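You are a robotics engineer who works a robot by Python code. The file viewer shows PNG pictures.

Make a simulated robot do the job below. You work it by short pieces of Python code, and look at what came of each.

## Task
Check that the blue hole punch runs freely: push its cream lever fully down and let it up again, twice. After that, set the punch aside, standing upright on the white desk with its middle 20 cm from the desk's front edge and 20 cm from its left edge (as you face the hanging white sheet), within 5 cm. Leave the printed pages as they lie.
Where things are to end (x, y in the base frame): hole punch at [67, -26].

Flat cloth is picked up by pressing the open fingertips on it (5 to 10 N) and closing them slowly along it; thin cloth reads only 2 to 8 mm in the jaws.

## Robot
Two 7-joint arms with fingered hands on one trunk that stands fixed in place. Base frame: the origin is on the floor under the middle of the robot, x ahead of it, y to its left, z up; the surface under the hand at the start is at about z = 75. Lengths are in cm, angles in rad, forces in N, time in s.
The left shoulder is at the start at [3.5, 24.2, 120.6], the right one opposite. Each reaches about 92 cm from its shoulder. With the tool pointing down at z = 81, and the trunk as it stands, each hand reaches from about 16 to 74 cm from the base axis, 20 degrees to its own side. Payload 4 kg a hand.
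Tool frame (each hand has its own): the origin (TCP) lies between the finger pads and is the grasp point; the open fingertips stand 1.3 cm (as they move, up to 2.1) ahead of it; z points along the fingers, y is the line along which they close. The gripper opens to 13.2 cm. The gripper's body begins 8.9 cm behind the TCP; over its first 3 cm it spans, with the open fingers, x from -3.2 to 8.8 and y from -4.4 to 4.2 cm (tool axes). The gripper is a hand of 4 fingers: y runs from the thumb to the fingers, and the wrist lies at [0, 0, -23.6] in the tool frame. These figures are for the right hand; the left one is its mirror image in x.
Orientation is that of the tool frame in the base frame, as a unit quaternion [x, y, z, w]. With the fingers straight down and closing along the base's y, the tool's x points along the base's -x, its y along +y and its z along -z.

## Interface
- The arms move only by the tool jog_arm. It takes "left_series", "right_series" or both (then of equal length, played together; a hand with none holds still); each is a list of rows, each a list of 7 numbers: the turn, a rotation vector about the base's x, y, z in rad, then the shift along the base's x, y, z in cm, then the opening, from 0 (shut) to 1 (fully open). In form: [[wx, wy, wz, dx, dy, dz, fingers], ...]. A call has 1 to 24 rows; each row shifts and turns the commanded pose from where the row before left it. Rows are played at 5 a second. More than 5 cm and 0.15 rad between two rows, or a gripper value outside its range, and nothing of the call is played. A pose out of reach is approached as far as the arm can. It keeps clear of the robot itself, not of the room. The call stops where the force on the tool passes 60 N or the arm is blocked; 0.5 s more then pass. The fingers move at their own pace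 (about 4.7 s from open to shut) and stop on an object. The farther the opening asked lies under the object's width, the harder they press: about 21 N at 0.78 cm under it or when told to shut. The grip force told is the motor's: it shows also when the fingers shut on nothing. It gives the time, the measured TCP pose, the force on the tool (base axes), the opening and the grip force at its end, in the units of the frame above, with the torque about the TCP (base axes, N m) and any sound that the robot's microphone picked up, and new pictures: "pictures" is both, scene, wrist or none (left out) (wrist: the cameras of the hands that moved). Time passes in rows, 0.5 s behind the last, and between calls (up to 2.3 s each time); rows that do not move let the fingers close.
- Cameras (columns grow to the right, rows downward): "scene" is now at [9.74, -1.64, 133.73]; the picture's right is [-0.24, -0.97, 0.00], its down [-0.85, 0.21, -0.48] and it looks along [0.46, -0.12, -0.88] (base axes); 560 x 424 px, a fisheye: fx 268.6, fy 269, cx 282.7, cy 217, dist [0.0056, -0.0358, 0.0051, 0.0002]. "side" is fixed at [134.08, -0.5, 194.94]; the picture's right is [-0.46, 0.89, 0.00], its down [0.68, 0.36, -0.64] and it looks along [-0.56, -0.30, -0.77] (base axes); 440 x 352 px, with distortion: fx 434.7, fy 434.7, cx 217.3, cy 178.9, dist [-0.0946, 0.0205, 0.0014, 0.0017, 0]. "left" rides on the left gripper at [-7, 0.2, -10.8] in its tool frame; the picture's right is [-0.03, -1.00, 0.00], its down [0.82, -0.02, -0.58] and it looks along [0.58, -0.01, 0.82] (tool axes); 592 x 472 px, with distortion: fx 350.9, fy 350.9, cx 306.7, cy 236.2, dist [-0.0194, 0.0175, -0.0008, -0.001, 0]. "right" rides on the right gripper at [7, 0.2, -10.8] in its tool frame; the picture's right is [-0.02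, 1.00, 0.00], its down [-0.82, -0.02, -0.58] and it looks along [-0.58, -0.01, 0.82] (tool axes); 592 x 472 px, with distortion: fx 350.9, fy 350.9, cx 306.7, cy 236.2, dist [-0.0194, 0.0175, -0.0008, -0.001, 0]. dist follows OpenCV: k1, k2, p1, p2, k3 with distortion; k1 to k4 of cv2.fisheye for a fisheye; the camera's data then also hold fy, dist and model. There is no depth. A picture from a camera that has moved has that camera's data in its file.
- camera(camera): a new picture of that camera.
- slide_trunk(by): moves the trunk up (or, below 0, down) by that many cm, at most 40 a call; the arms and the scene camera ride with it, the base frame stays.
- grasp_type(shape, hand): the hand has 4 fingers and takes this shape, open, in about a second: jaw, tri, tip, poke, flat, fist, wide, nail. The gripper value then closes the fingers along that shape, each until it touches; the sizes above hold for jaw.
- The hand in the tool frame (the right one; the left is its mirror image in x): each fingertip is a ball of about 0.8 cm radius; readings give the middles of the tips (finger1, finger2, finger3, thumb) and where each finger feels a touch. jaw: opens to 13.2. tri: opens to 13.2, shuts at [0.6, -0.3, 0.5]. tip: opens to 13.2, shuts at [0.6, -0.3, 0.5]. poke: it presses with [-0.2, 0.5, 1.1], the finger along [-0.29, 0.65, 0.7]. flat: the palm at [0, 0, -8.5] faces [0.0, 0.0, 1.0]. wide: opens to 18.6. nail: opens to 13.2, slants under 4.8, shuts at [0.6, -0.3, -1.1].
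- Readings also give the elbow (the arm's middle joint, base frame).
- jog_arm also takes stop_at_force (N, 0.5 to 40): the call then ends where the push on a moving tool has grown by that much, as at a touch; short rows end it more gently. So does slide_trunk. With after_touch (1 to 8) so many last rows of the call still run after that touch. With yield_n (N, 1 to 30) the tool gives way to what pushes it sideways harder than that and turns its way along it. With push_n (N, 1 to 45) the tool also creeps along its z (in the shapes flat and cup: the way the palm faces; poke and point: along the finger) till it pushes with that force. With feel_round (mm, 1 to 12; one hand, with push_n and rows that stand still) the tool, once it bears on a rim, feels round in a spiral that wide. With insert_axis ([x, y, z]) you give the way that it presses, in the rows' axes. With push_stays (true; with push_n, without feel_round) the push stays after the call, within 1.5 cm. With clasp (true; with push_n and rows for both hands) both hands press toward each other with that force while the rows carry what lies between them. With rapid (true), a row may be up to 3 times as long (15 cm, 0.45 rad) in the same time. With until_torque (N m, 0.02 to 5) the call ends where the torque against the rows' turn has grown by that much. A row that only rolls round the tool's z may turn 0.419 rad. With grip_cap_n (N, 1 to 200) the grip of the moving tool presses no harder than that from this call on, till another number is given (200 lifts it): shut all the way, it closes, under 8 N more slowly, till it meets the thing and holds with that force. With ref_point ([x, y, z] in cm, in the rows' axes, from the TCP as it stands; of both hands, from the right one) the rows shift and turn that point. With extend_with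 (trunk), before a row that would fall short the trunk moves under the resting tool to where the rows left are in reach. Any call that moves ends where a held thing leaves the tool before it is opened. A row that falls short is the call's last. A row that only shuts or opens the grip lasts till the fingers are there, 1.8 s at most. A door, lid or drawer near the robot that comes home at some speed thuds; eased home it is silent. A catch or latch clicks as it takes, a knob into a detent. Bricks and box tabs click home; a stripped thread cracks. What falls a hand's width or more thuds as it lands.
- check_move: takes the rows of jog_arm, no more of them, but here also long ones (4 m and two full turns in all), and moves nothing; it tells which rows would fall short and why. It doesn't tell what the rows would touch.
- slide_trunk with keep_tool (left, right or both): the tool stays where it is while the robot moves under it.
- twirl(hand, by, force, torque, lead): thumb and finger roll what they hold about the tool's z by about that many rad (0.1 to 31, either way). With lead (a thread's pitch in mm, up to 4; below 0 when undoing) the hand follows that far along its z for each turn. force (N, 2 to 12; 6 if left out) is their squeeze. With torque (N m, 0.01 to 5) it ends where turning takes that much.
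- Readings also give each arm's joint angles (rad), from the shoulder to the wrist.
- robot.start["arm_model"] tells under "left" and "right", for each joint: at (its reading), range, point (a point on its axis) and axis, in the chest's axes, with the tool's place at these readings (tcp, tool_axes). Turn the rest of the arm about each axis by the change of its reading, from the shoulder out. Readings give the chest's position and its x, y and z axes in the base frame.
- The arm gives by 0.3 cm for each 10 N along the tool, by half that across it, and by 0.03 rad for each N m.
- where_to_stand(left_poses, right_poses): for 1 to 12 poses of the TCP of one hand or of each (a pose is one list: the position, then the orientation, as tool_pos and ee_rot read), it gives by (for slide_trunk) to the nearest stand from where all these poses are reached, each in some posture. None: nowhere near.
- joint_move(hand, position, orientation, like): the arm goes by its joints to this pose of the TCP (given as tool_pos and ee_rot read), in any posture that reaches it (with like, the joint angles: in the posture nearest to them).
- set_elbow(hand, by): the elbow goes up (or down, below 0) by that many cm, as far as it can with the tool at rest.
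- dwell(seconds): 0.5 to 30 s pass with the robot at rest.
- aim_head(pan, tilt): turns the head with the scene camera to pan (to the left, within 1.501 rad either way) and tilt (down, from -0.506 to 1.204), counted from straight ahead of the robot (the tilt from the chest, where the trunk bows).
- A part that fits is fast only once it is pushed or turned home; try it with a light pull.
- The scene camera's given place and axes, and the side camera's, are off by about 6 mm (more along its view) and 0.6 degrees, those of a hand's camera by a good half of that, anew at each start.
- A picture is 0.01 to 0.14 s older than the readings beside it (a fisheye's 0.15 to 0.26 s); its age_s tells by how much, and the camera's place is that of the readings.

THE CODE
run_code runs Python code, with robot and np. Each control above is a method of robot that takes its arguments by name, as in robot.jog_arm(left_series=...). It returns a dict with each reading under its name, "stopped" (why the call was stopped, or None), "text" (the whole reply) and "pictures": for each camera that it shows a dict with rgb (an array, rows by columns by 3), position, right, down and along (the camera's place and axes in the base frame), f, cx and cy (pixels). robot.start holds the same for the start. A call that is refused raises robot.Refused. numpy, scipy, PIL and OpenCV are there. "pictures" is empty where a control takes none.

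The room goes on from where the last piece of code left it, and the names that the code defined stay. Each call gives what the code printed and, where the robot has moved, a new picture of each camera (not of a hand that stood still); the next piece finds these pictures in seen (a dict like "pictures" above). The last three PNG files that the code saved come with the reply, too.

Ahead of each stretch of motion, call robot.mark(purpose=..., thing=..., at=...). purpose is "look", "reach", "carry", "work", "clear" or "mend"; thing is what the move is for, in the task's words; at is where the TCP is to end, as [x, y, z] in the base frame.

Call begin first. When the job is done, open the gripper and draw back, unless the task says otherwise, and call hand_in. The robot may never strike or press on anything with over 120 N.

Request:
begin()

```text
The code runs in /workdir/runs/start0.
clock: 0.0
left_tool_pos: [54.13, -5.76, 107.11]
left_ee_rot: [0.0, 1.0, 0.0, 0.0]
left_wrist_force: [0.9, -0.8, 0.8]
left_moment: [0.0, -0.01, 0.03]
left_grip_width: 13.19
left_grasp_force: 0.1
left_shape: jaw
left_fingertips: [[-1.77, 7.42, 0.44], [1.87, 7.37, 0.58], [1.81, -7.39, 0.5], [-1.8, -7.43, 0.55]]
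left_joint angles: [1.669, 0.026, -1.314, 1.197, -1.627, 1.826, -0.4]
left_elbow: [38.72, 22.09, 122.62]
right_tool_pos: [36.2, -45.89, 111.58]
right_ee_rot: [0.0, 1.0, 0.0, -0.001]
right_wrist_force: [1.2, 0.4, 0.3]
right_moment: [0.0, 0.01, 0.02]
right_grip_width: 13.2
right_grasp_force: 0.1
right_shape: jaw
right_fingertips: [[1.75, 7.42, 0.53], [-1.82, 7.4, 0.55], [-1.86, -7.41, 0.48], [1.83, -7.44, 0.44]]
right_joint angles: [1.354, 1.463, -0.826, 2.0, -1.389, 2.012, 2.138]
right_elbow: [10.15, -59.05, 120.91]
trunk travel left (down, up): [-43.2, 32.3]
chest position: [1.48, 0.03, 120.61]
chest axes: [[0.9984, 0.0002, -0.057], [-0.0002, 1.0, 0.0001], [0.057, -0.0001, 0.9984]]
head pan, tilt: [-0.244, 1.073]
at 0 s; pictures: scene, right, left, side
```

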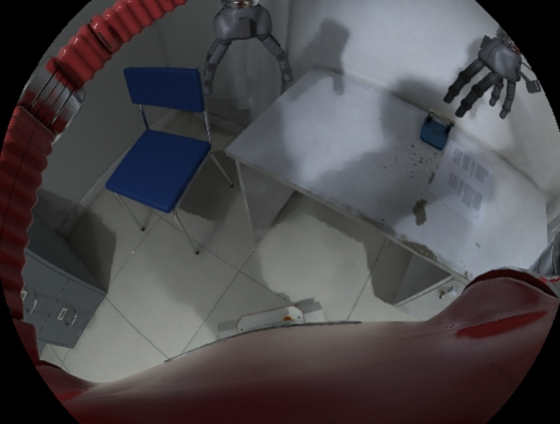

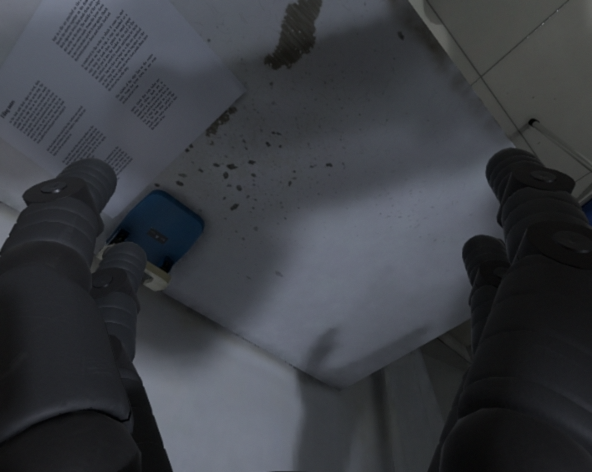

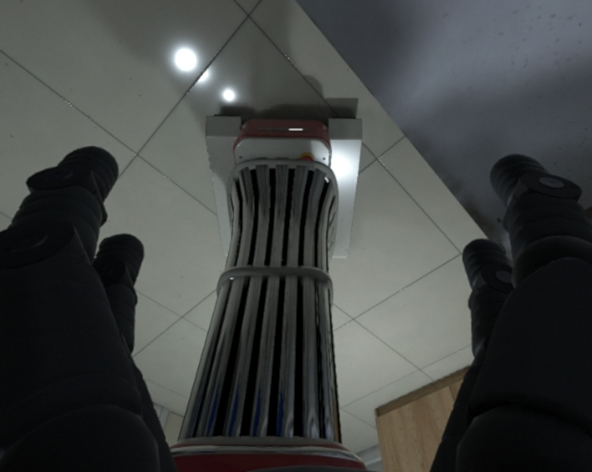

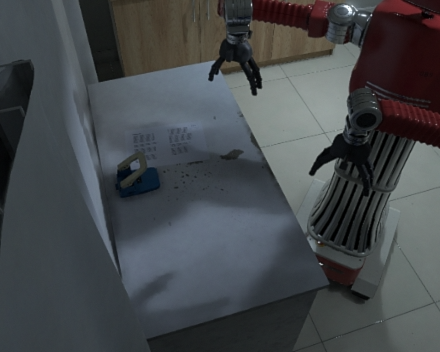

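```python
from PIL import Image
import cv2, os
S=robot.start
print(S.keys())
P=S['pictures']
for k,v in P.items():
    print(k,{a:(b if a!='rgb' else b.shape) for a,b in v.items()})
print(S['arm_model'])
def crop(p,box,name,sc=6,gam=0.7):
    im=p['rgb'][box[1]:box[3],box[0]:box[2]].astype(float)/255
    im=(im**gam*255).astype(np.uint8)
    im=cv2.resize(im,None,fx=sc,fy=sc,interpolation=cv2.INTER_CUBIC)
    Image.fromarray(im).save(name)
crop(P['side'],(100,135,180,215),'a.png',10)
crop(P['scene'],(400,90,480,170),'b.png',10)
crop(P['right'],(70,170,230,330),'c.png',6,0.55)
```

```text
dict_keys(['stopped', 'text', 'clock', 'left_tool_pos', 'left_ee_rot', 'left_wrist_force', 'left_moment', 'left_grip_width', 'left_grasp_force', 'left_shape', 'left_fingertips', 'left_joint angles', 'left_elbow', 'right_tool_pos', 'right_ee_rot', 'right_wrist_force', 'right_moment', 'right_grip_width', 'right_grasp_force', 'right_shape', 'right_fingertips', 'right_joint angles', 'right_elbow', 'trunk travel left (down, up)', 'chest position', 'chest axes', 'head pan, tilt', 'pictures', 'arm_model'])
scene {'position': array([  9.74,  -1.64, 133.73]), 'right': array([-2.410e-01, -9.705e-01,  1.000e-04]), 'down': array([-0.853 ,  0.2117, -0.477 ]), 'along': array([ 0.4629, -0.1151, -0.8789]), 'f': 268.6, 'cx': 282.7, 'cy': 217.0, 'fy': 269.0, 'dist': array([ 0.0056, -0.0358,  0.0051,  0.0002]), 'model': 'fisheye', 'age_s': 0.178, 'rgb': (424, 560, 3)}
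right {'position': array([ 29.32, -45.76, 122.32]), 'right': array([ 0.0253,  0.9997, -0.0011]), 'down': array([ 0.8172, -0.02  ,  0.576 ]), 'along': array([ 0.5758, -0.0154, -0.8175]), 'f': 350.9, 'cx': 306.7, 'cy': 236.2, 'fy': 350.9, 'dist': array([-0.0194,  0.0175, -0.0008, -0.001 ,  0.    ]), 'model': 'radial', 'age_s': 0.093, 'rgb': (472, 592, 3)}
left {'position': array([ 61.15,  -5.61, 117.86]), 'right': array([ 2.620e-02, -9.997e-01, -7.000e-04]), 'down': array([-0.8162, -0.0217,  0.5774]), 'along': array([-0.5772, -0.0145, -0.8164]), 'f': 350.9, 'cx': 306.7, 'cy': 236.2, 'fy': 350.9, 'dist': array([-0.0194,  0.0175, -0.0008, -0.001 ,  0.    ]), 'model': 'radial', 'age_s': 0.103, 'rgb': (472, 592, 3)}
side {'position': array([134.08,  -0.5 , 194.94]), 'right': array([-0.4642,  0.8857,  0.    ]), 'down': array([ 0.6822,  0.3575, -0.6378]), 'along': array([-0.5649, -0.2961, -0.7702]), 'f': 434.7, 'cx': 217.3, 'cy': 178.9, 'fy': 434.7, 'dist': array([-0.0946,  0.0205,  0.0014,  0.0017,  0.    ]), 'model': 'radial', 'age_s': 0.09, 'rgb': (352, 440, 3)}
{'left': {'at': [1.66888, 0.02618, -1.31458, 1.19782, -1.6263, 1.82561, -0.40038], 'range': [[-1.15192, 2.96706], [-0.40143, 2.56563], [-2.56563, 2.56563], [0.03491, 2.51327], [-2.86234, 2.86234], [-2.00713, 2.00713], [-3.00197, 3.00197]], 'point': [[1.89, 17.05, 0.15], [1.89, 24.25, 0.14], [12.45, 24.52, 1.19], [37.07, 22.19, 4.42], [43.71, 14.05, 7.27], [51.77, -5.73, 13.33], [52.08, -5.73, 7.84]], 'axis': [[0.0, -1.0, 0.0001], [-0.0987, 0.0001, 0.9951], [-0.9948, -0.0262, -0.0987], [0.1021, -0.2533, -0.962], [-0.3627, 0.891, -0.2731], [0.9192, 0.3903, 0.0524], [-0.0569, 0.0, 0.9984]], 'slides': [False, False, False, False, False, False, False], 'tcp': [53.11, -5.73, -10.26], 'tool_axes': [[-0.9984, -0.0007, -0.0569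], [-0.0007, 1.0, -0.0001], [0.0569, 0.0, -0.9984]]}, 'right': {'at': [1.3535, 1.46241, -0.82537, 2.0005, -1.38963, 2.01149, 2.13803], 'range': [[-1.15192, 2.96706], [-0.40143, 2.56563], [-2.56563, 2.56563], [0.03491, 2.51327], [-2.86234, 2.86234], [-2.00713, 2.00713], [-3.00197, 3.00197]], 'point': [[1.89, -17.03, 0.15], [1.89, -24.23, 0.15], [3.01, -34.78, -0.1], [8.28, -59.14, 0.89], [17.38, -56.74, 6.37], [33.74, -45.94, 16.79], [34.05, -45.95, 11.3]], 'axis': [[0.0, -1.0, 0.0001], [-0.2147, -0.0001, -0.9767], [0.1057, -0.9941, -0.0232], [-0.5007, -0.0733, 0.8625], [0.737, 0.4865, 0.4692], [-0.5368, 0.8432, -0.0311], [0.0571, -0.0004, -0.9984]], 'slides': [False, False, False, False, False, False, False], 'tcp': [35.09, -45.95, -6.81], 'tool_axes': [[-0.9984, -0.0004, -0.0571], [-0.0004, 1.0, -0.0004], [0.0571, -0.0004, -0.9984]]}}
at 0 s; pictures: a.png, b.png, c.png
```

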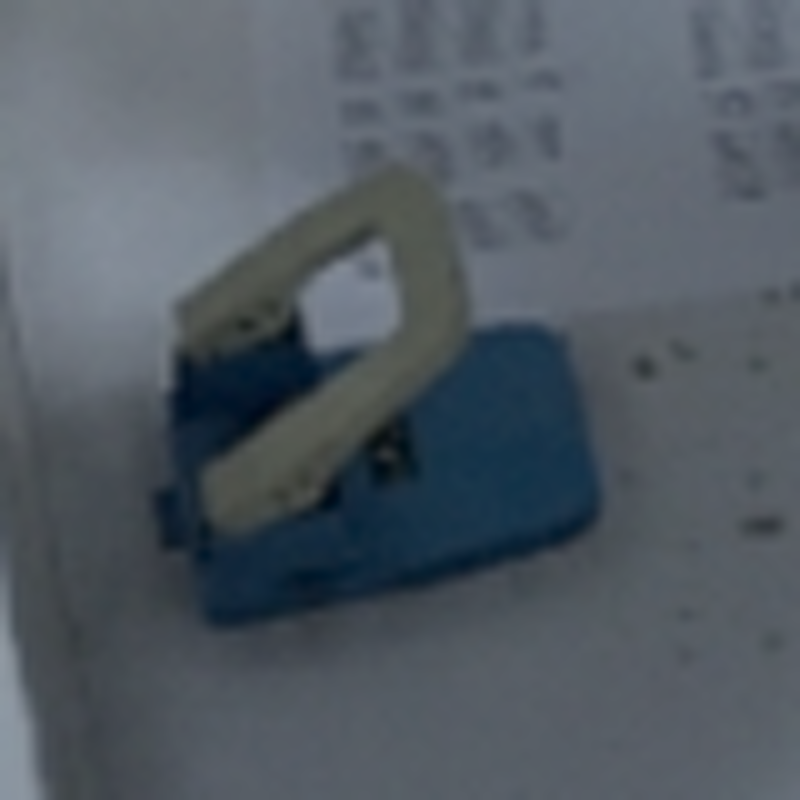

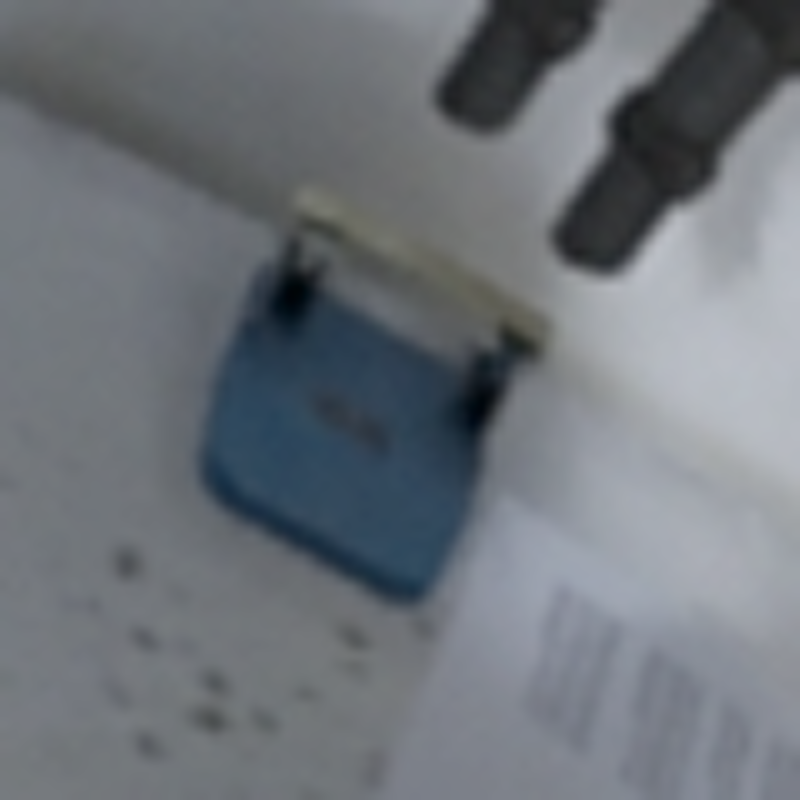

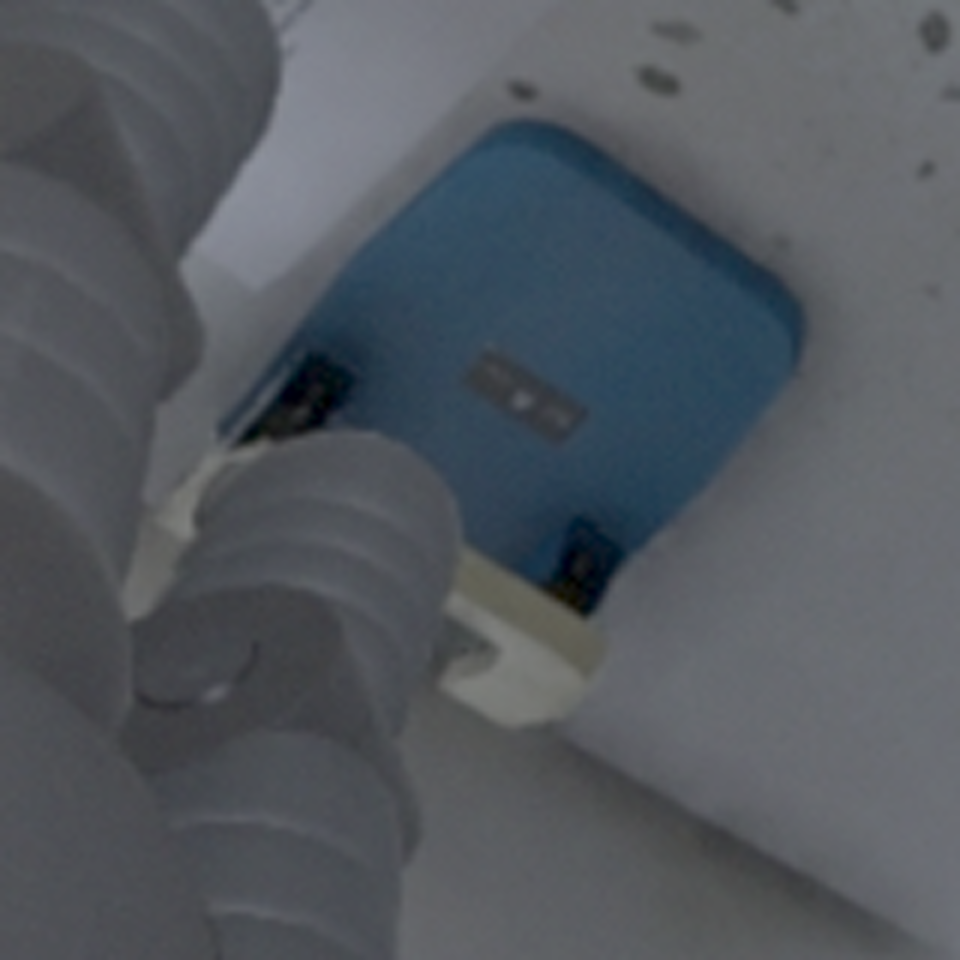

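```python
def KD(p):
    K=np.array([[p['f'],0,p['cx']],[0,p.get('fy',p['f']),p['cy']],[0,0,1.]])
    return K,np.array(p['dist'],float)
def Rm(p):
    R=np.array([p['right'],p['down'],p['along']],float)
    u,s,vt=np.linalg.svd(R); return u@vt
def ray(p,uv):
    K,D=KD(p); a=np.array(uv,float).reshape(1,1,2)
    n=(cv2.fisheye.undistortPoints(a,K,D) if p['model']=='fisheye' else cv2.undistortPoints(a,K,D)).ravel()
    d=Rm(p).T@np.array([n[0],n[1],1]); return np.array(p['position'],float),d/np.linalg.norm(d)
def onz(p,uv,z):
    o,d=ray(p,uv); return o+d*(z-o[2])/d[2]
def proj(p,X):
    K,D=KD(p); X=np.atleast_2d(np.array(X,float)); c=(X-p['position'])@Rm(p).T
    if p['model']=='fisheye':
        return cv2.fisheye.projectPoints(c.reshape(-1,1,3),np.zeros(3),np.zeros(3),K,D)[0].reshape(-1,2)
    return cv2.projectPoints(c.reshape(-1,1,3),np.zeros(3),np.zeros(3),K,D)[0].reshape(-1,2)
def tri(obs):
    A=np.zeros((3,3));b=np.zeros(3);L=[]
    for p,uv in obs:
        o,d=ray(p,uv);M=np.eye(3)-np.outer(d,d);A+=M;b+=M@o;L.append((o,M))
    X=np.linalg.solve(A,b); return X,[round(float(np.linalg.norm(M@(X-o))),2) for o,M in L]
np.set_printoptions(precision=2,suppress=True)
def sd(x,y): return (100+(x+.5)/10-.5,135+(y+.5)/10-.5)
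def sc(x,y): return (400+(x+.5)/10-.5,90+(y+.5)/10-.5)
def rt(x,y): return (70+(x+.5)/6-.5,170+(y+.5)/6-.5)
print('label',tri([(P['side'],sd(388,455)),(P['scene'],sc(350,425)),(P['right'],rt(524,397))]))
print('spot',tri([(P['side'],sd(645,367)),(P['scene'],sc(422,627)),(P['right'],rt(521,90))]))
print('desk fl',tri([(P['side'],(329,284)),(P['scene'],(225,151))]))
print('desk bl',tri([(P['right'],(341,388)),(P['scene'],(314,68))]))
for n,uv in [('fl',(329,284)),('fr',(210,60)),('br',(89,85)),('left edge',(147,339))]:
    print(n,onz(P['side'],uv,75))
for uv in [(225,151),(314,68),(470,277),(545,195)]: print(onz(P['scene'],uv,75))
for k in ['side','scene','right']:
    crop(P[k],(0,0,1000,1000),k+'.png',2.5,0.65)
```

```text
label (array([ 60.71, -70.52,  76.36]), [0.15, 0.32, 0.27])
spot (array([ 51.73, -67.08,  75.67]), [1.73, 0.48, 1.39])
desk fl (array([66.78,  2.12, 74.83]), [0.09, 0.09])
desk bl (array([107.33, -39.56,  74.84]), [0.06, 0.06])
fl [66.87  2.21 75.  ]
fr [-16.31 -83.21  75.  ]
br [  24.58 -122.27   75.  ]
left edge [106.28 -37.15  75.  ]
[66.61  2.02 75.  ]
[106.96 -39.43  75.  ]
[ 10.83 -53.68  75.  ]
[  23.89 -121.69   75.  ]
at 0 s; pictures: side.png, scene.png, right.png
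```

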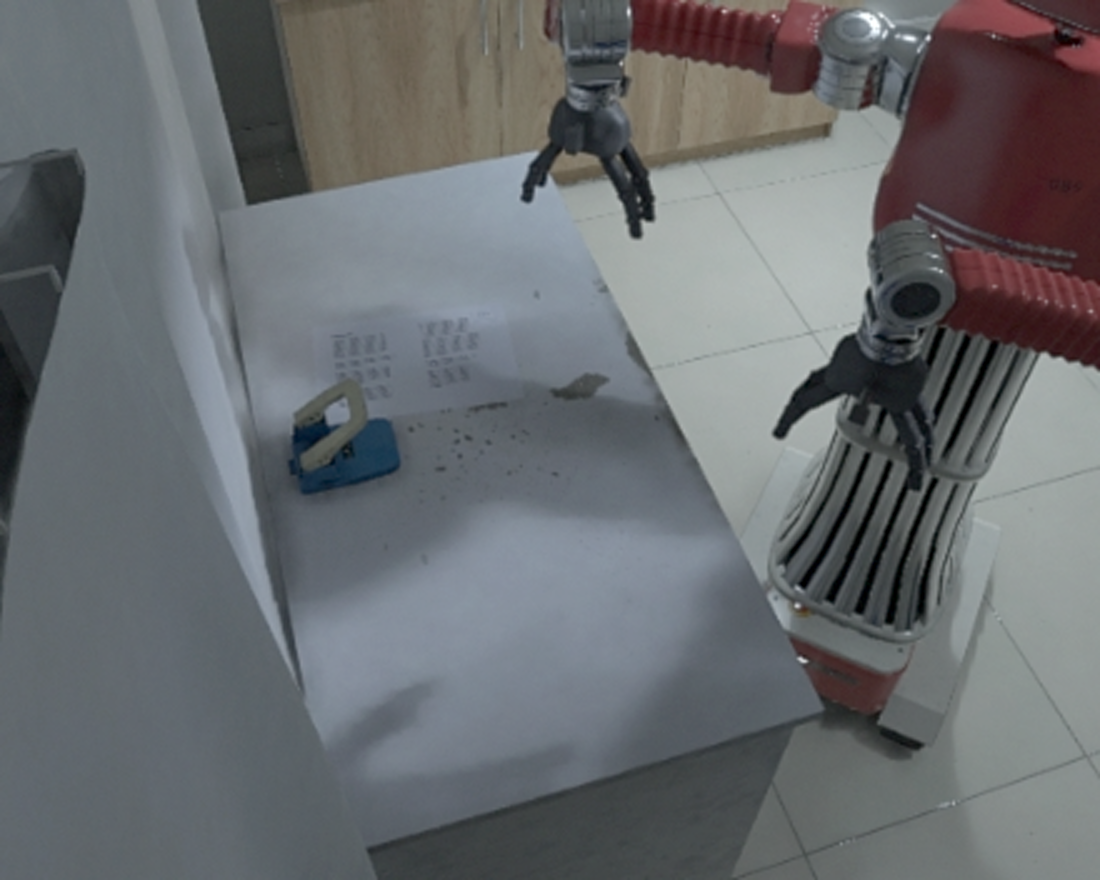

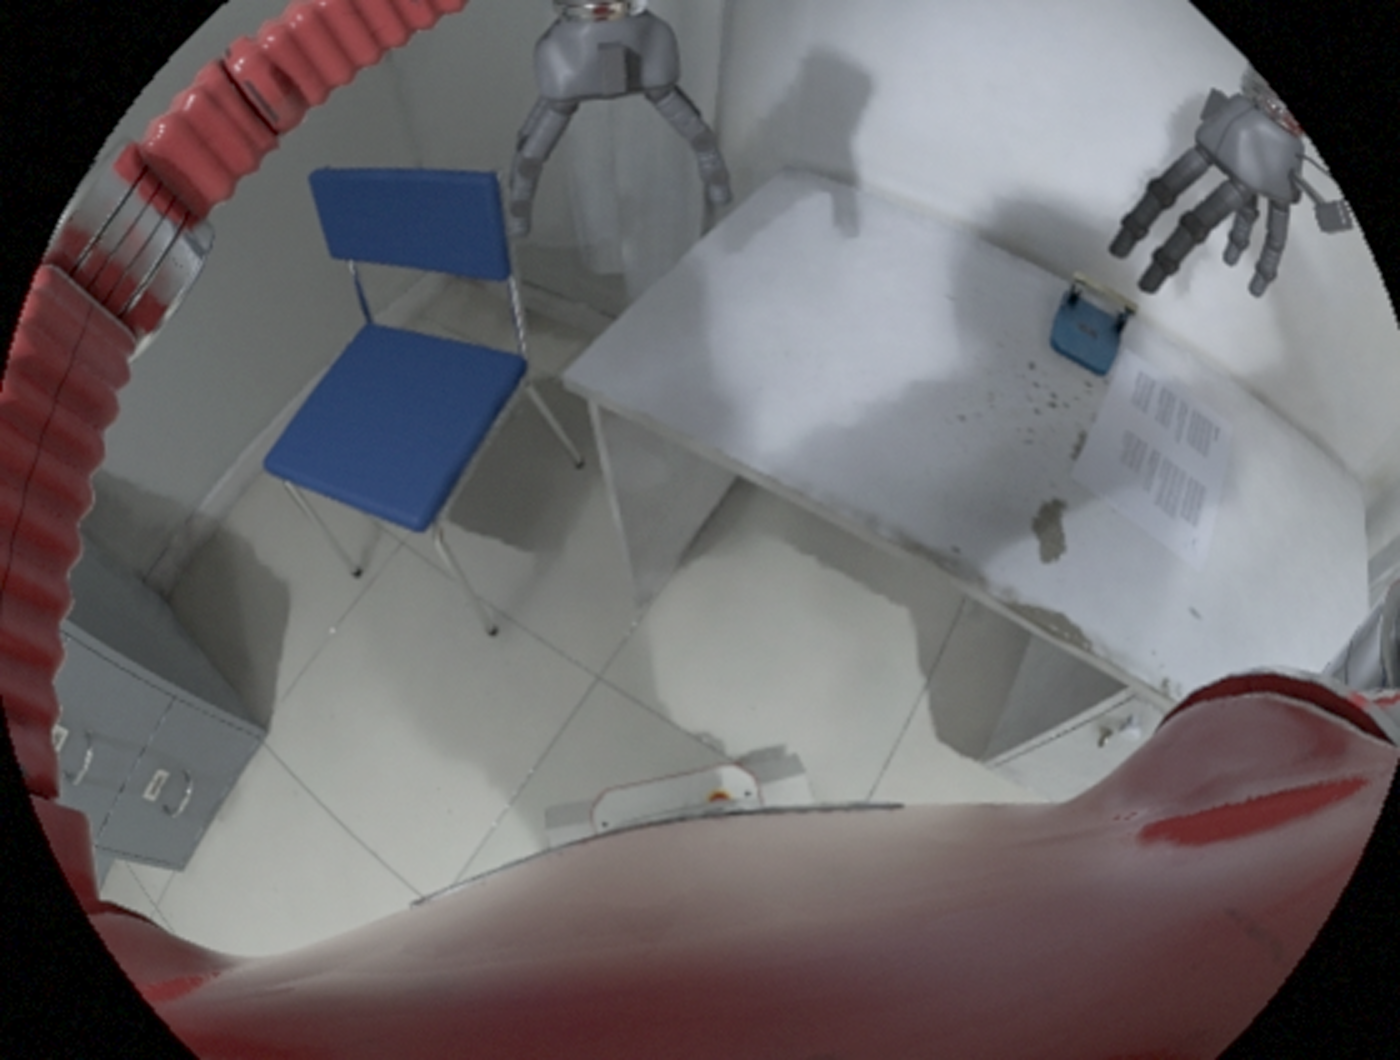

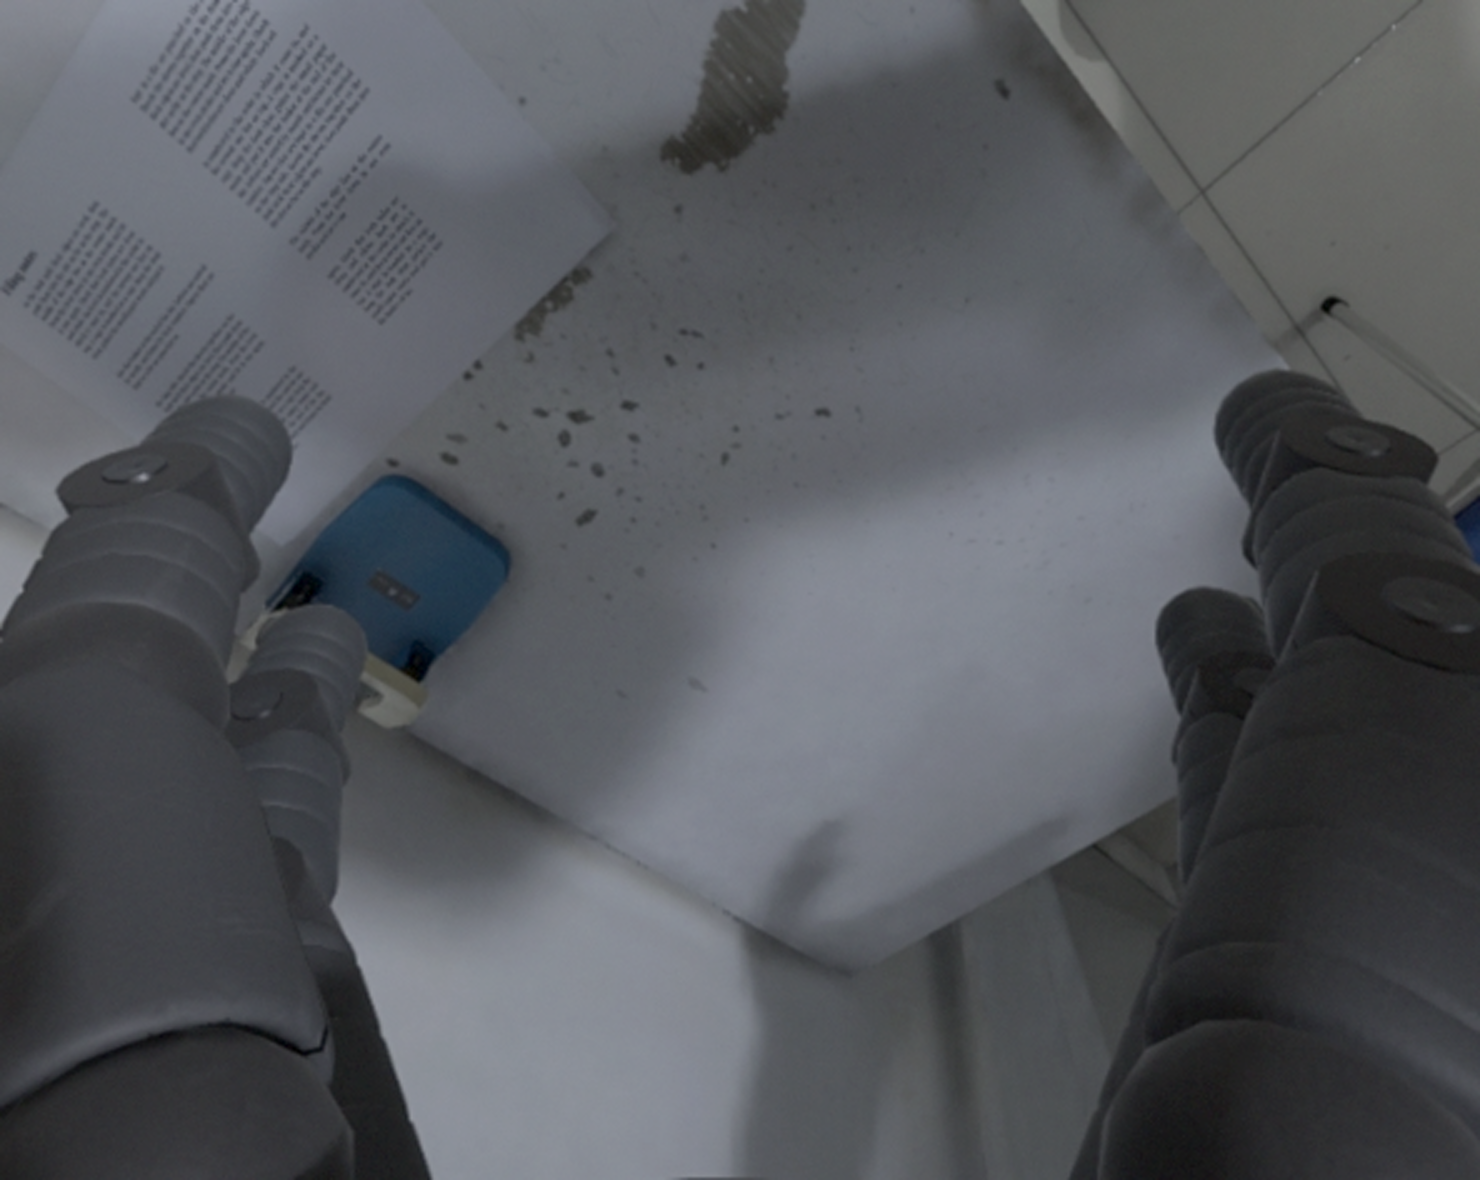

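```python
def avg(cam,n=8):
    ims=[]
    for i in range(n):
        r=robot.camera(camera=cam); p=r['pictures'][cam]; ims.append(p['rgb'].astype(float))
    p=dict(p); p['rgb']=np.mean(ims,0); return p
A={k:avg(k,6) for k in ['side','scene','right']}
def crop(p,box,name,sc=6,gam=0.7,pts=None,gain=1.0,sharp=0):
    im=p['rgb'][box[1]:box[3],box[0]:box[2]].astype(np.float32)/255
    if sharp: im=im+sharp*(im-cv2.GaussianBlur(im,(0,0),1.2))
    im=np.clip(im*gain,0,1)**gam
    im=np.clip(cv2.resize(im,None,fx=sc,fy=sc,interpolation=cv2.INTER_CUBIC)*255,0,255).astype(np.uint8)
    if pts is not None:
        for line in pts:
            uv=(proj(p,line)-np.array(box[:2])+.5)*sc-.5
            if len(uv)==1: cv2.circle(im,tuple(int(a) for a in uv[0]),4,(255,0,0),-1)
            else: cv2.polylines(im,[uv.round().astype(np.int32)],False,(255,0,0),1,cv2.LINE_AA)
    Image.fromarray(im).save(name)
crop(A['side'],(100,135,180,215),'a.png',10,gain=1.5,sharp=1)
crop(A['scene'],(400,90,480,170),'b.png',10,gain=1.2,sharp=1)
crop(A['right'],(70,170,230,330),'c.png',6,0.7,gain=2.2,sharp=1)
print(robot.camera(camera='side')['text'])
```

```text
taken
at 0 s; pictures: a.png, b.png, c.png
```

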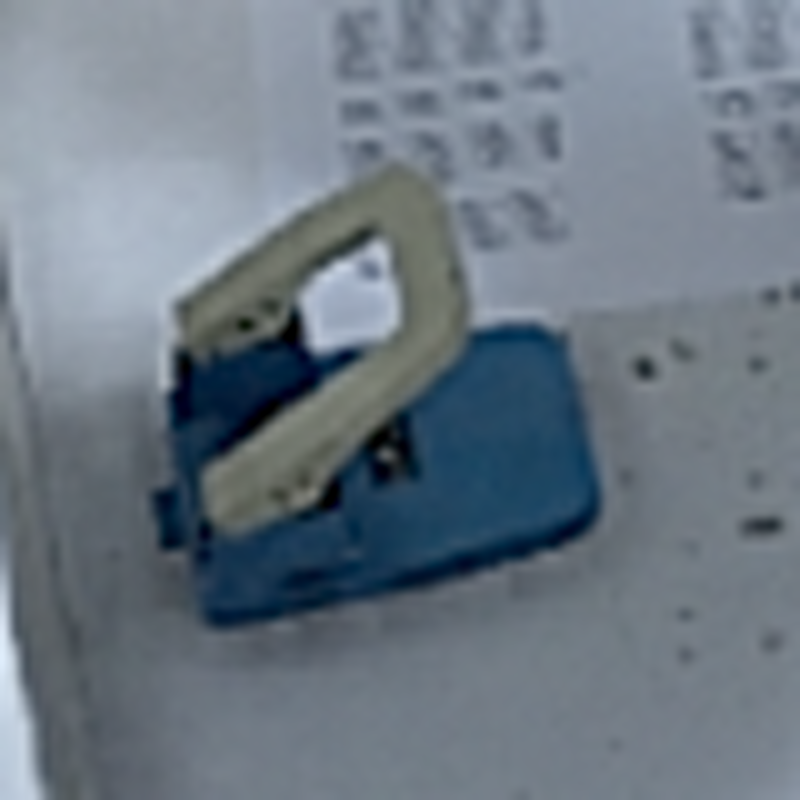

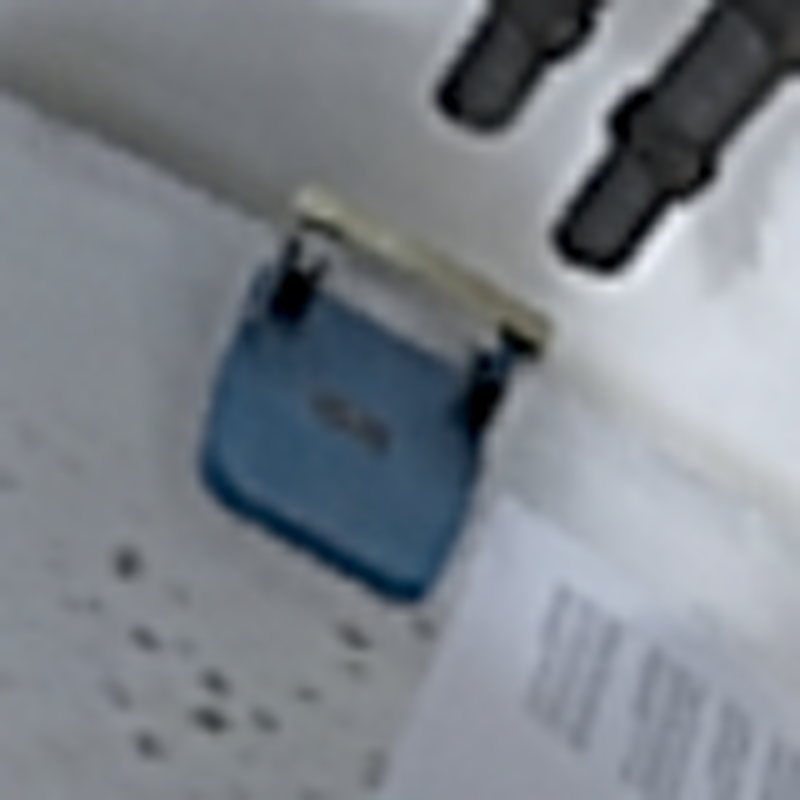

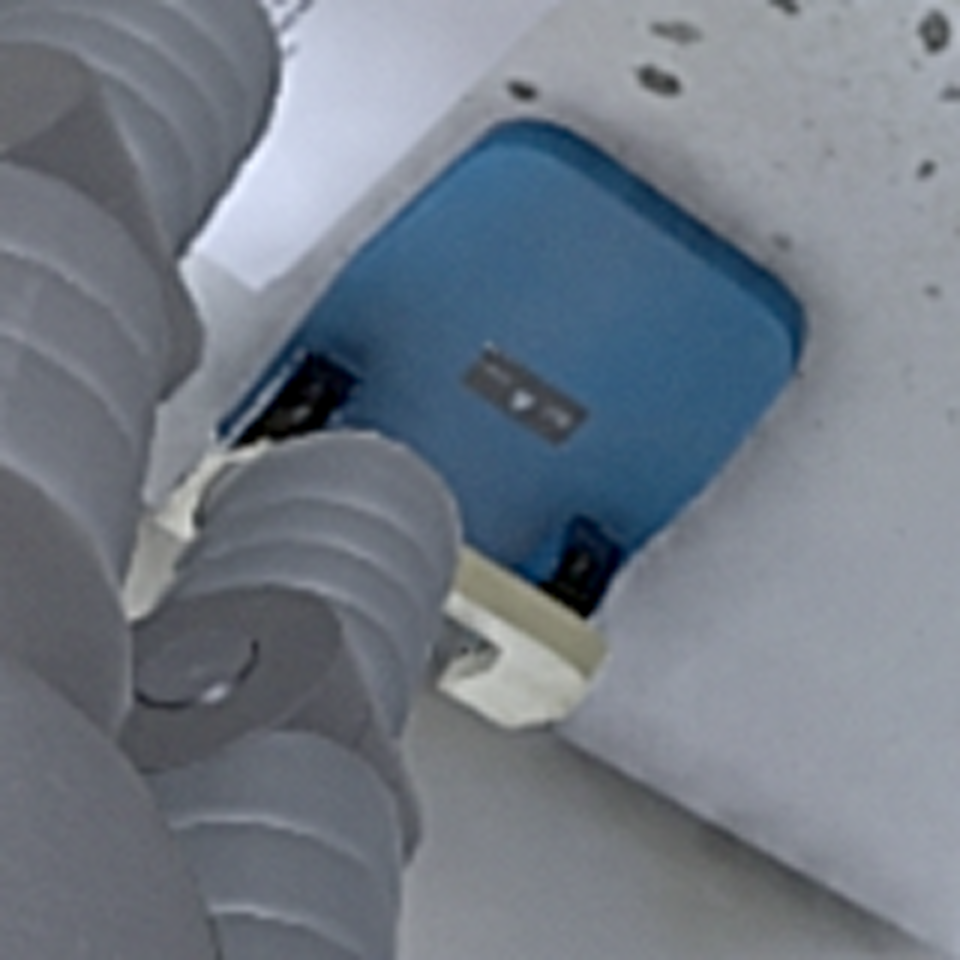

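```python
zt=76.3
print('right cam top face')
for n,a in [('front edge a',(570,170)),('front edge b',(765,310)),('left side a',(790,385)),('left side b',(700,497)),('left c',(625,570)),('right a',(470,152)),('right b',(350,265)),('right c',(222,425)),('label',(524,397)),('lab1',(487,345)),('lab2',(592,412))]:
    print(n,onz(A['right'],rt(*a),zt))
print('scene')
for n,a in [('front a',(235,490)),('front b',(395,578)),('left a',(203,450)),('left b',(218,370)),('back left',(260,262)),('back mid',(400,332)),('right a',(437,578)),('right b',(474,500)),('label',(350,425))]:
    print(n,onz(A['scene'],sc(*a),zt))
print('side')
for n,a in [('front a',(566,350)),('front b',(598,480)),('left a',(555,522)),('left b',(400,575)),('back left',(205,612)),('back right',(172,400)),('right a',(520,323)),('right b',(330,355)),('label',(388,455))]:
    print(n,onz(A['side'],sd(*a),zt))
print('lever corners')
print('rear left',tri([(A['side'],sd(205,490)),(A['right'],rt(510,728))]))
print('front left',tri([(A['side'],sd(462,335)),(A['right'],rt(590,680)),(A['scene'],sc(305,192))]))
print('front right',tri([(A['side'],sd(412,168)),(A['scene'],sc(548,322))]))
```

```text
right cam top face
front edge a [ 54.23 -67.66  76.3 ]
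front edge b [ 58.47 -63.65  76.3 ]
left side a [ 60.85 -63.47  76.3 ]
left side b [ 64.55 -66.72  76.3 ]
left c [ 67.11 -69.44  76.3 ]
right a [ 53.67 -70.01  76.3 ]
right b [ 56.85 -74.04  76.3 ]
right c [ 61.79 -79.14  76.3 ]
label [ 61.07 -70.68  76.3 ]
lab1 [ 59.38 -71.21  76.3 ]
lab2 [ 61.6  -68.98  76.3 ]
scene
front a [ 57.87 -62.69  76.3 ]
front b [ 53.27 -67.16  76.3 ]
left a [ 59.82 -62.51  76.3 ]
left b [ 63.56 -65.79  76.3 ]
back left [ 69.09 -71.85  76.3 ]
back mid [ 64.94 -76.34  76.3 ]
right a [ 53.06 -69.13  76.3 ]
right b [ 56.35 -73.66  76.3 ]
label [ 60.4  -70.16  76.3 ]
side
front a [ 53.44 -67.74  76.3 ]
front b [ 58.03 -63.44  76.3 ]
left a [ 60.33 -63.76  76.3 ]
left b [ 64.83 -67.26  76.3 ]
back left [ 69.33 -72.36  76.3 ]
back right [ 62.04 -79.09  76.3 ]
right a [ 53.12 -69.94  76.3 ]
right b [ 57.62 -75.23  76.3 ]
label [ 60.53 -70.69  76.3 ]
lever corners
rear left (array([ 68.21, -71.57,  81.76]), [0.45, 0.45])
front left (array([ 61.9 , -65.1 ,  86.53]), [0.4, 0.62, 0.93])
front right (array([ 55.72, -71.25,  86.14]), [0.15, 0.15])
at 0 s; pictures: none, as the robot has not moved
```

```python
from scipy.spatial.transform import Rotation as Rot, Slerp
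C=np.array([60.8,-70.7,0]); yaw=np.radians(-47)
ea=np.array([np.cos(yaw),np.sin(yaw),0]); el=np.array([-np.sin(yaw),np.cos(yaw),0]); ez=np.array([0,0,1.])
def W(a,l,z): return C+a*ea+l*el+z*ez
def L(X): X=np.array(X)-C; return np.array([X@ea,X@el,X[...,2]]).T
R0=Rot.from_quat([0,1,0,0])
def ori(tilt,roll=0,yw=None):
    yw=yaw if yw is None else yw
    return Rot.from_rotvec(ez*yw)*Rot.from_rotvec([0,-np.radians(tilt),0])*R0*Rot.from_rotvec([0,0,np.radians(roll)])
print(ori(25).as_matrix())
for pt in [(-3,0,86),(-4,0,81),(3,0,79),(1,0,83)]:
  for t in [-15,0,10,20,30]:
    r=robot.where_to_stand(right_poses=[list(W(*pt))+list(ori(t).as_quat())])
    print(pt,t,r['text'])
```

```text
[[-0.62  0.73  0.29]
 [ 0.66  0.68 -0.31]
 [-0.42  0.   -0.91]]
(-3, 0, 86) -15 by: None
(-3, 0, 86) 0 by: None
(-3, 0, 86) 10 by: -20.0
(-3, 0, 86) 20 by: -20.0
(-3, 0, 86) 30 by: -20.0
(-4, 0, 81) -15 by: None
(-4, 0, 81) 0 by: None
(-4, 0, 81) 10 by: -30.0
(-4, 0, 81) 20 by: -30.0
(-4, 0, 81) 30 by: -20.0
(3, 0, 79) -15 by: None
(3, 0, 79) 0 by: None
(3, 0, 79) 10 by: None
(3, 0, 79) 20 by: -30.0
(3, 0, 79) 30 by: -30.0
(1, 0, 83) -15 by: None
(1, 0, 83) 0 by: None
(1, 0, 83) 10 by: None
(1, 0, 83) 20 by: -30.0
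(1, 0, 83) 30 by: -30.0
at 0 s; pictures: scene, side
```

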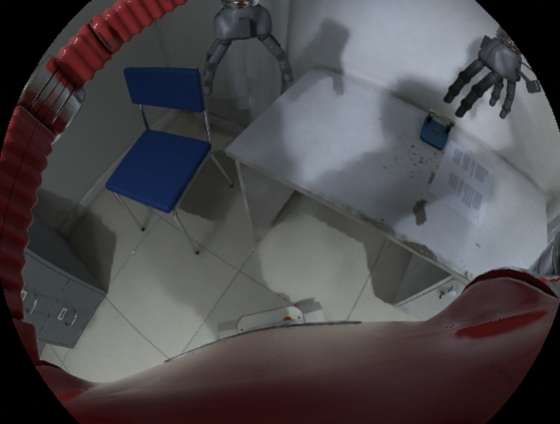

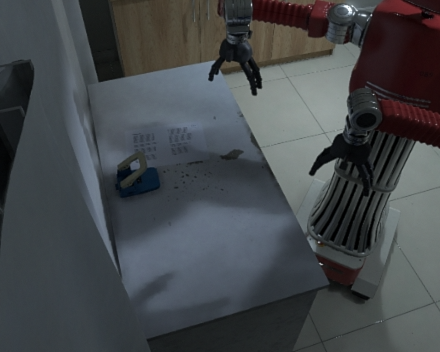

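```python
def TL(hand,r=None):
    r=r or S
    return np.array(r[hand+'_tool_pos'],float),Rot.from_quat(r[hand+'_ee_rot'])
pl,Rl=TL('left'); pr,Rr=TL('right')
def grid(p0,R,x):
    g=[]
    for y in range(-8,9,2): g.append(p0+R.apply([[x,y,z] for z in np.linspace(-14,2,9)]))
    for z in range(-14,3,2): g.append(p0+R.apply([[x,y,z] for y in np.linspace(-8,8,9)]))
    return g
crop(A['scene'],(190,0,310,110),'a.png',9,gain=1.3,sharp=1,pts=grid(pl,Rl,1.8))
crop(A['scene'],(430,15,550,135),'b.png',8,gain=1.2,sharp=1)
crop(A['side'],(295,80,395,205),'c.png',8,gain=2,sharp=1)
```

```text
at 0 s; pictures: a.png, b.png, c.png
```

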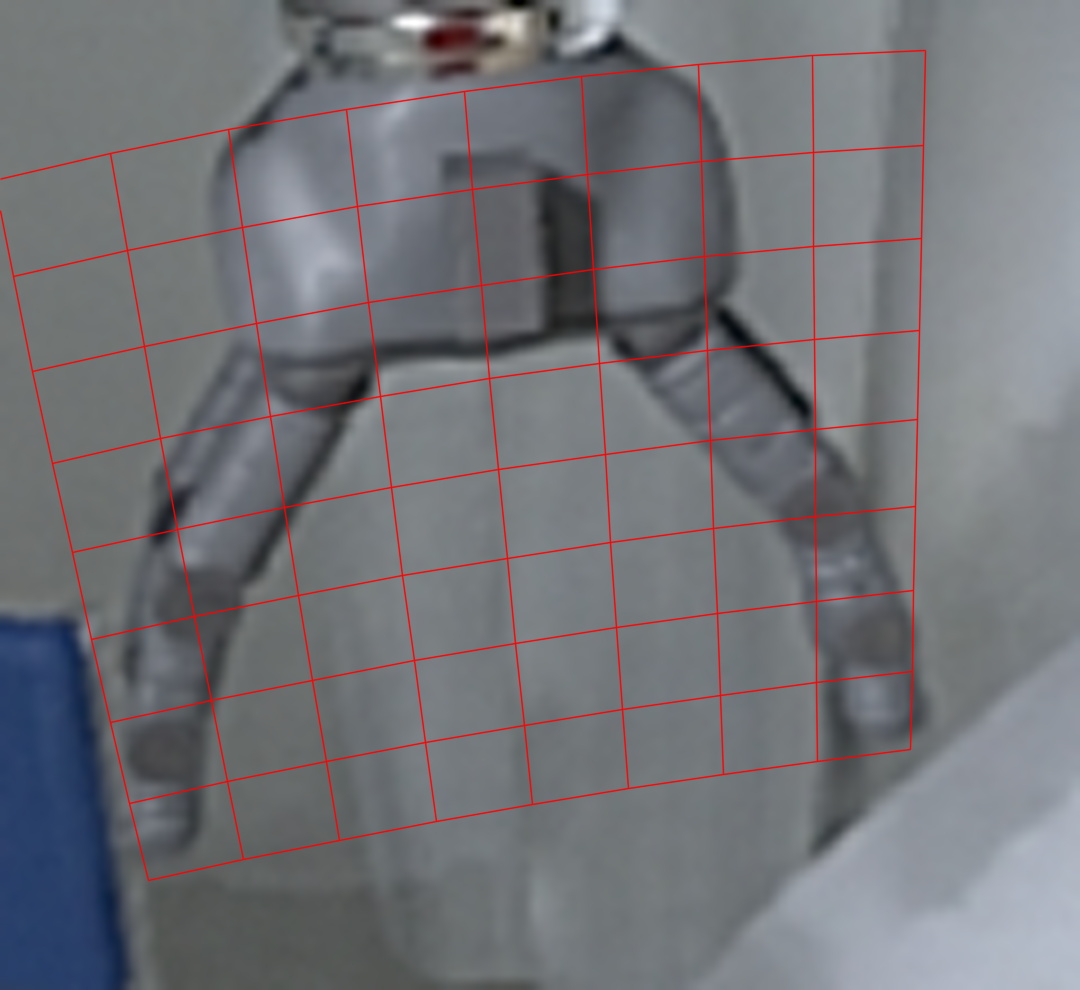

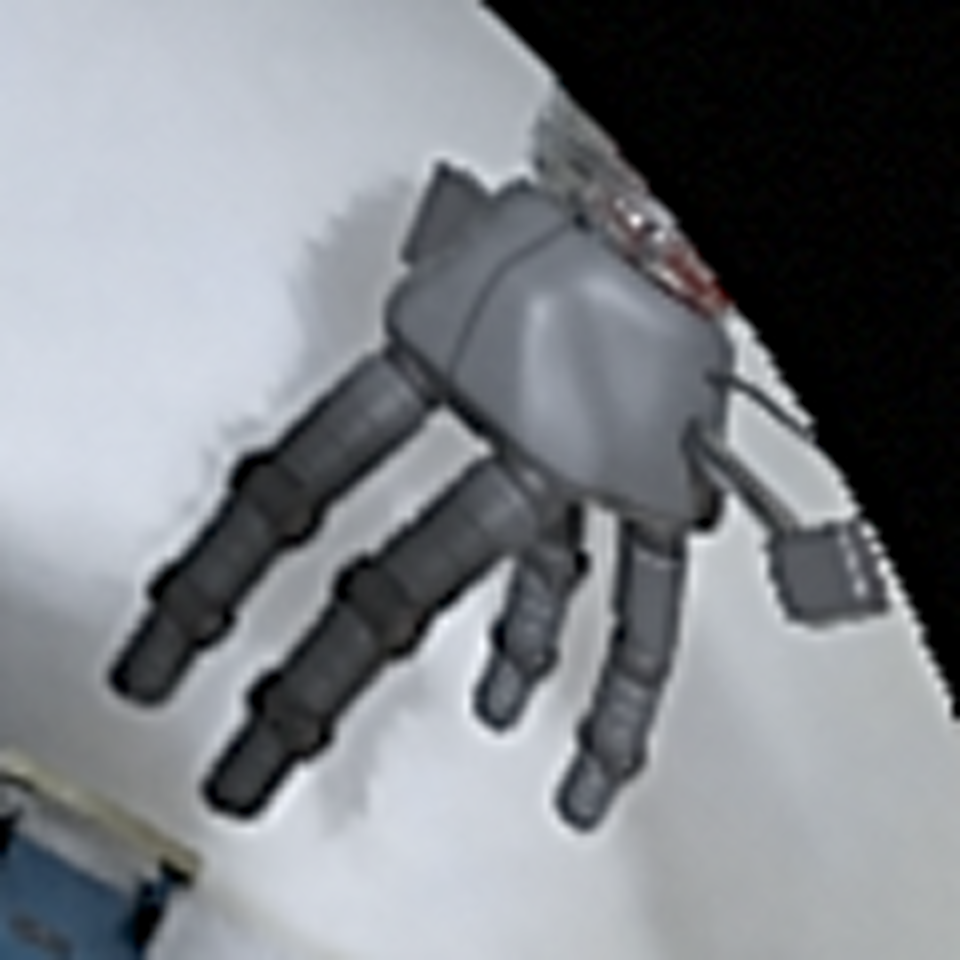

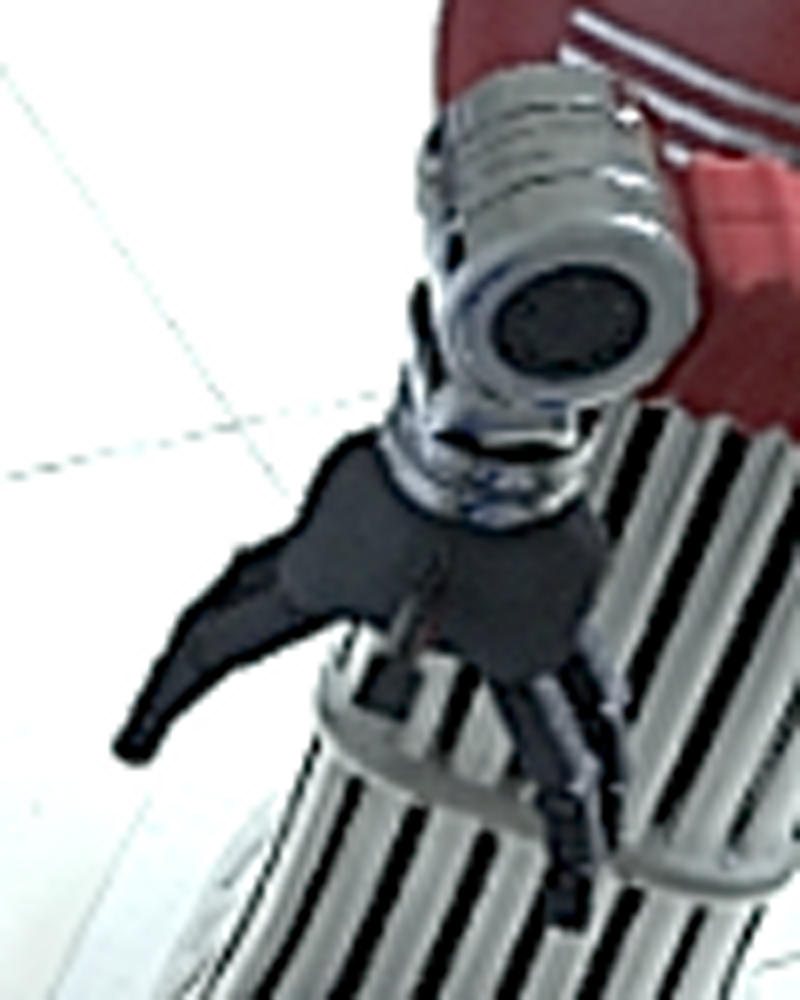

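```python
def row(p0,Ra,p1,Rb,g): return list((Rb*Ra.inv()).as_rotvec())+list(np.array(p1)-np.array(p0))+[g]
for pt,t in [((-3,0,92),20),((-3,0,86),30),((-4,0,81),30),((3,0,81),20),((3,0,81),30),((3,0,81),15)]:
    r=robot.check_move(right_series=[row(pr,Rr,W(*pt),ori(t),1)])
    print(pt,t,r['text'])
for a,t in [(3,18),(3,16),(3,14),(3,12),(2,14),(2,12)]:
    r=robot.where_to_stand(right_poses=[list(W(a,0,81))+list(ori(t).as_quat())]); print(a,t,r['text'])
for z in [60,66,72,78,84,90,96,102]:
    out=[]
    for a in [-12,-9,-6,-4,-2,0,3]:
        r=robot.where_to_stand(right_poses=[list(W(a,0,z))+list(ori(0).as_quat())]); out.append(r['by'])
    print(z,out)
```

```text
(-3, 0, 92) 20 every row is in reach
right fingertips at the last pose, as now bent (base frame): [[63.1, -62.4, 91.0], [65.4, -64.9, 92.3], [54.6, -75.0, 92.3], [52.3, -72.5, 91.0]]
(-3, 0, 86) 30 every row is in reach
right fingertips at the last pose, as now bent (base frame): [[63.3, -62.6, 84.8], [65.4, -64.9, 86.6], [54.6, -75.0, 86.6], [52.4, -72.7, 84.8]]
(-4, 0, 81) 30 every row is in reach
right fingertips at the last pose, as now bent (base frame): [[62.6, -61.8, 79.8], [64.7, -64.1, 81.6], [53.9, -74.2, 81.6], [51.8, -71.9, 79.8]]
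(3, 0, 81) 20 right hand would fall short: row 1 (row 1: the arm is stretched; short by 3.3 cm and 0.07 rad; the last pose is in reach with the trunk moved by -10.0 cm; with extend_with the robot looks for a place from which the rows are in reach)
right fingertips at the last pose, as now bent (base frame): [[67.2, -66.8, 80.0], [69.5, -69.3, 81.3], [58.7, -79.4, 81.3], [56.4, -76.9, 80.0]]
(3, 0, 81) 30 every row is in reach
right fingertips at the last pose, as now bent (base frame): [[67.4, -67.0, 79.8], [69.5, -69.2, 81.6], [58.7, -79.3, 81.6], [56.5, -77.1, 79.8]]
(3, 0, 81) 15 right hand would fall short: row 1 (row 1: the arm is stretched; short by 5.5 cm and 0.105 rad; the last pose is in reach with the trunk moved by -15.0 cm; with extend_with the robot looks for a place from which the rows are in reach)
right fingertips at the last pose, as now bent (base frame): [[67.2, -66.7, 80.1], [69.5, -69.3, 81.1], [58.7, -79.4, 81.1], [56.3, -76.8, 80.2]]
3 18 by: None
3 16 by: None
3 14 by: None
3 12 by: None
2 14 by: None
2 12 by: None
60 [-40.0, -40.0, -40.0, -40.0, -40.0, None, None]
66 [-40.0, -40.0, -40.0, -40.0, -40.0, None, None]
72 [-40.0, -40.0, -40.0, -40.0, None, None, None]
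78 [-30.0, -30.0, -30.0, None, None, None, None]
84 [-20.0, -20.0, -30.0, None, None, None, None]
90 [-20.0, -20.0, None, None, None, None, None]
96 [-10.0, -10.0, None, None, None, None, None]
102 [0.0, None, None, None, None, None, None]
at 0 s; pictures: scene, side
```

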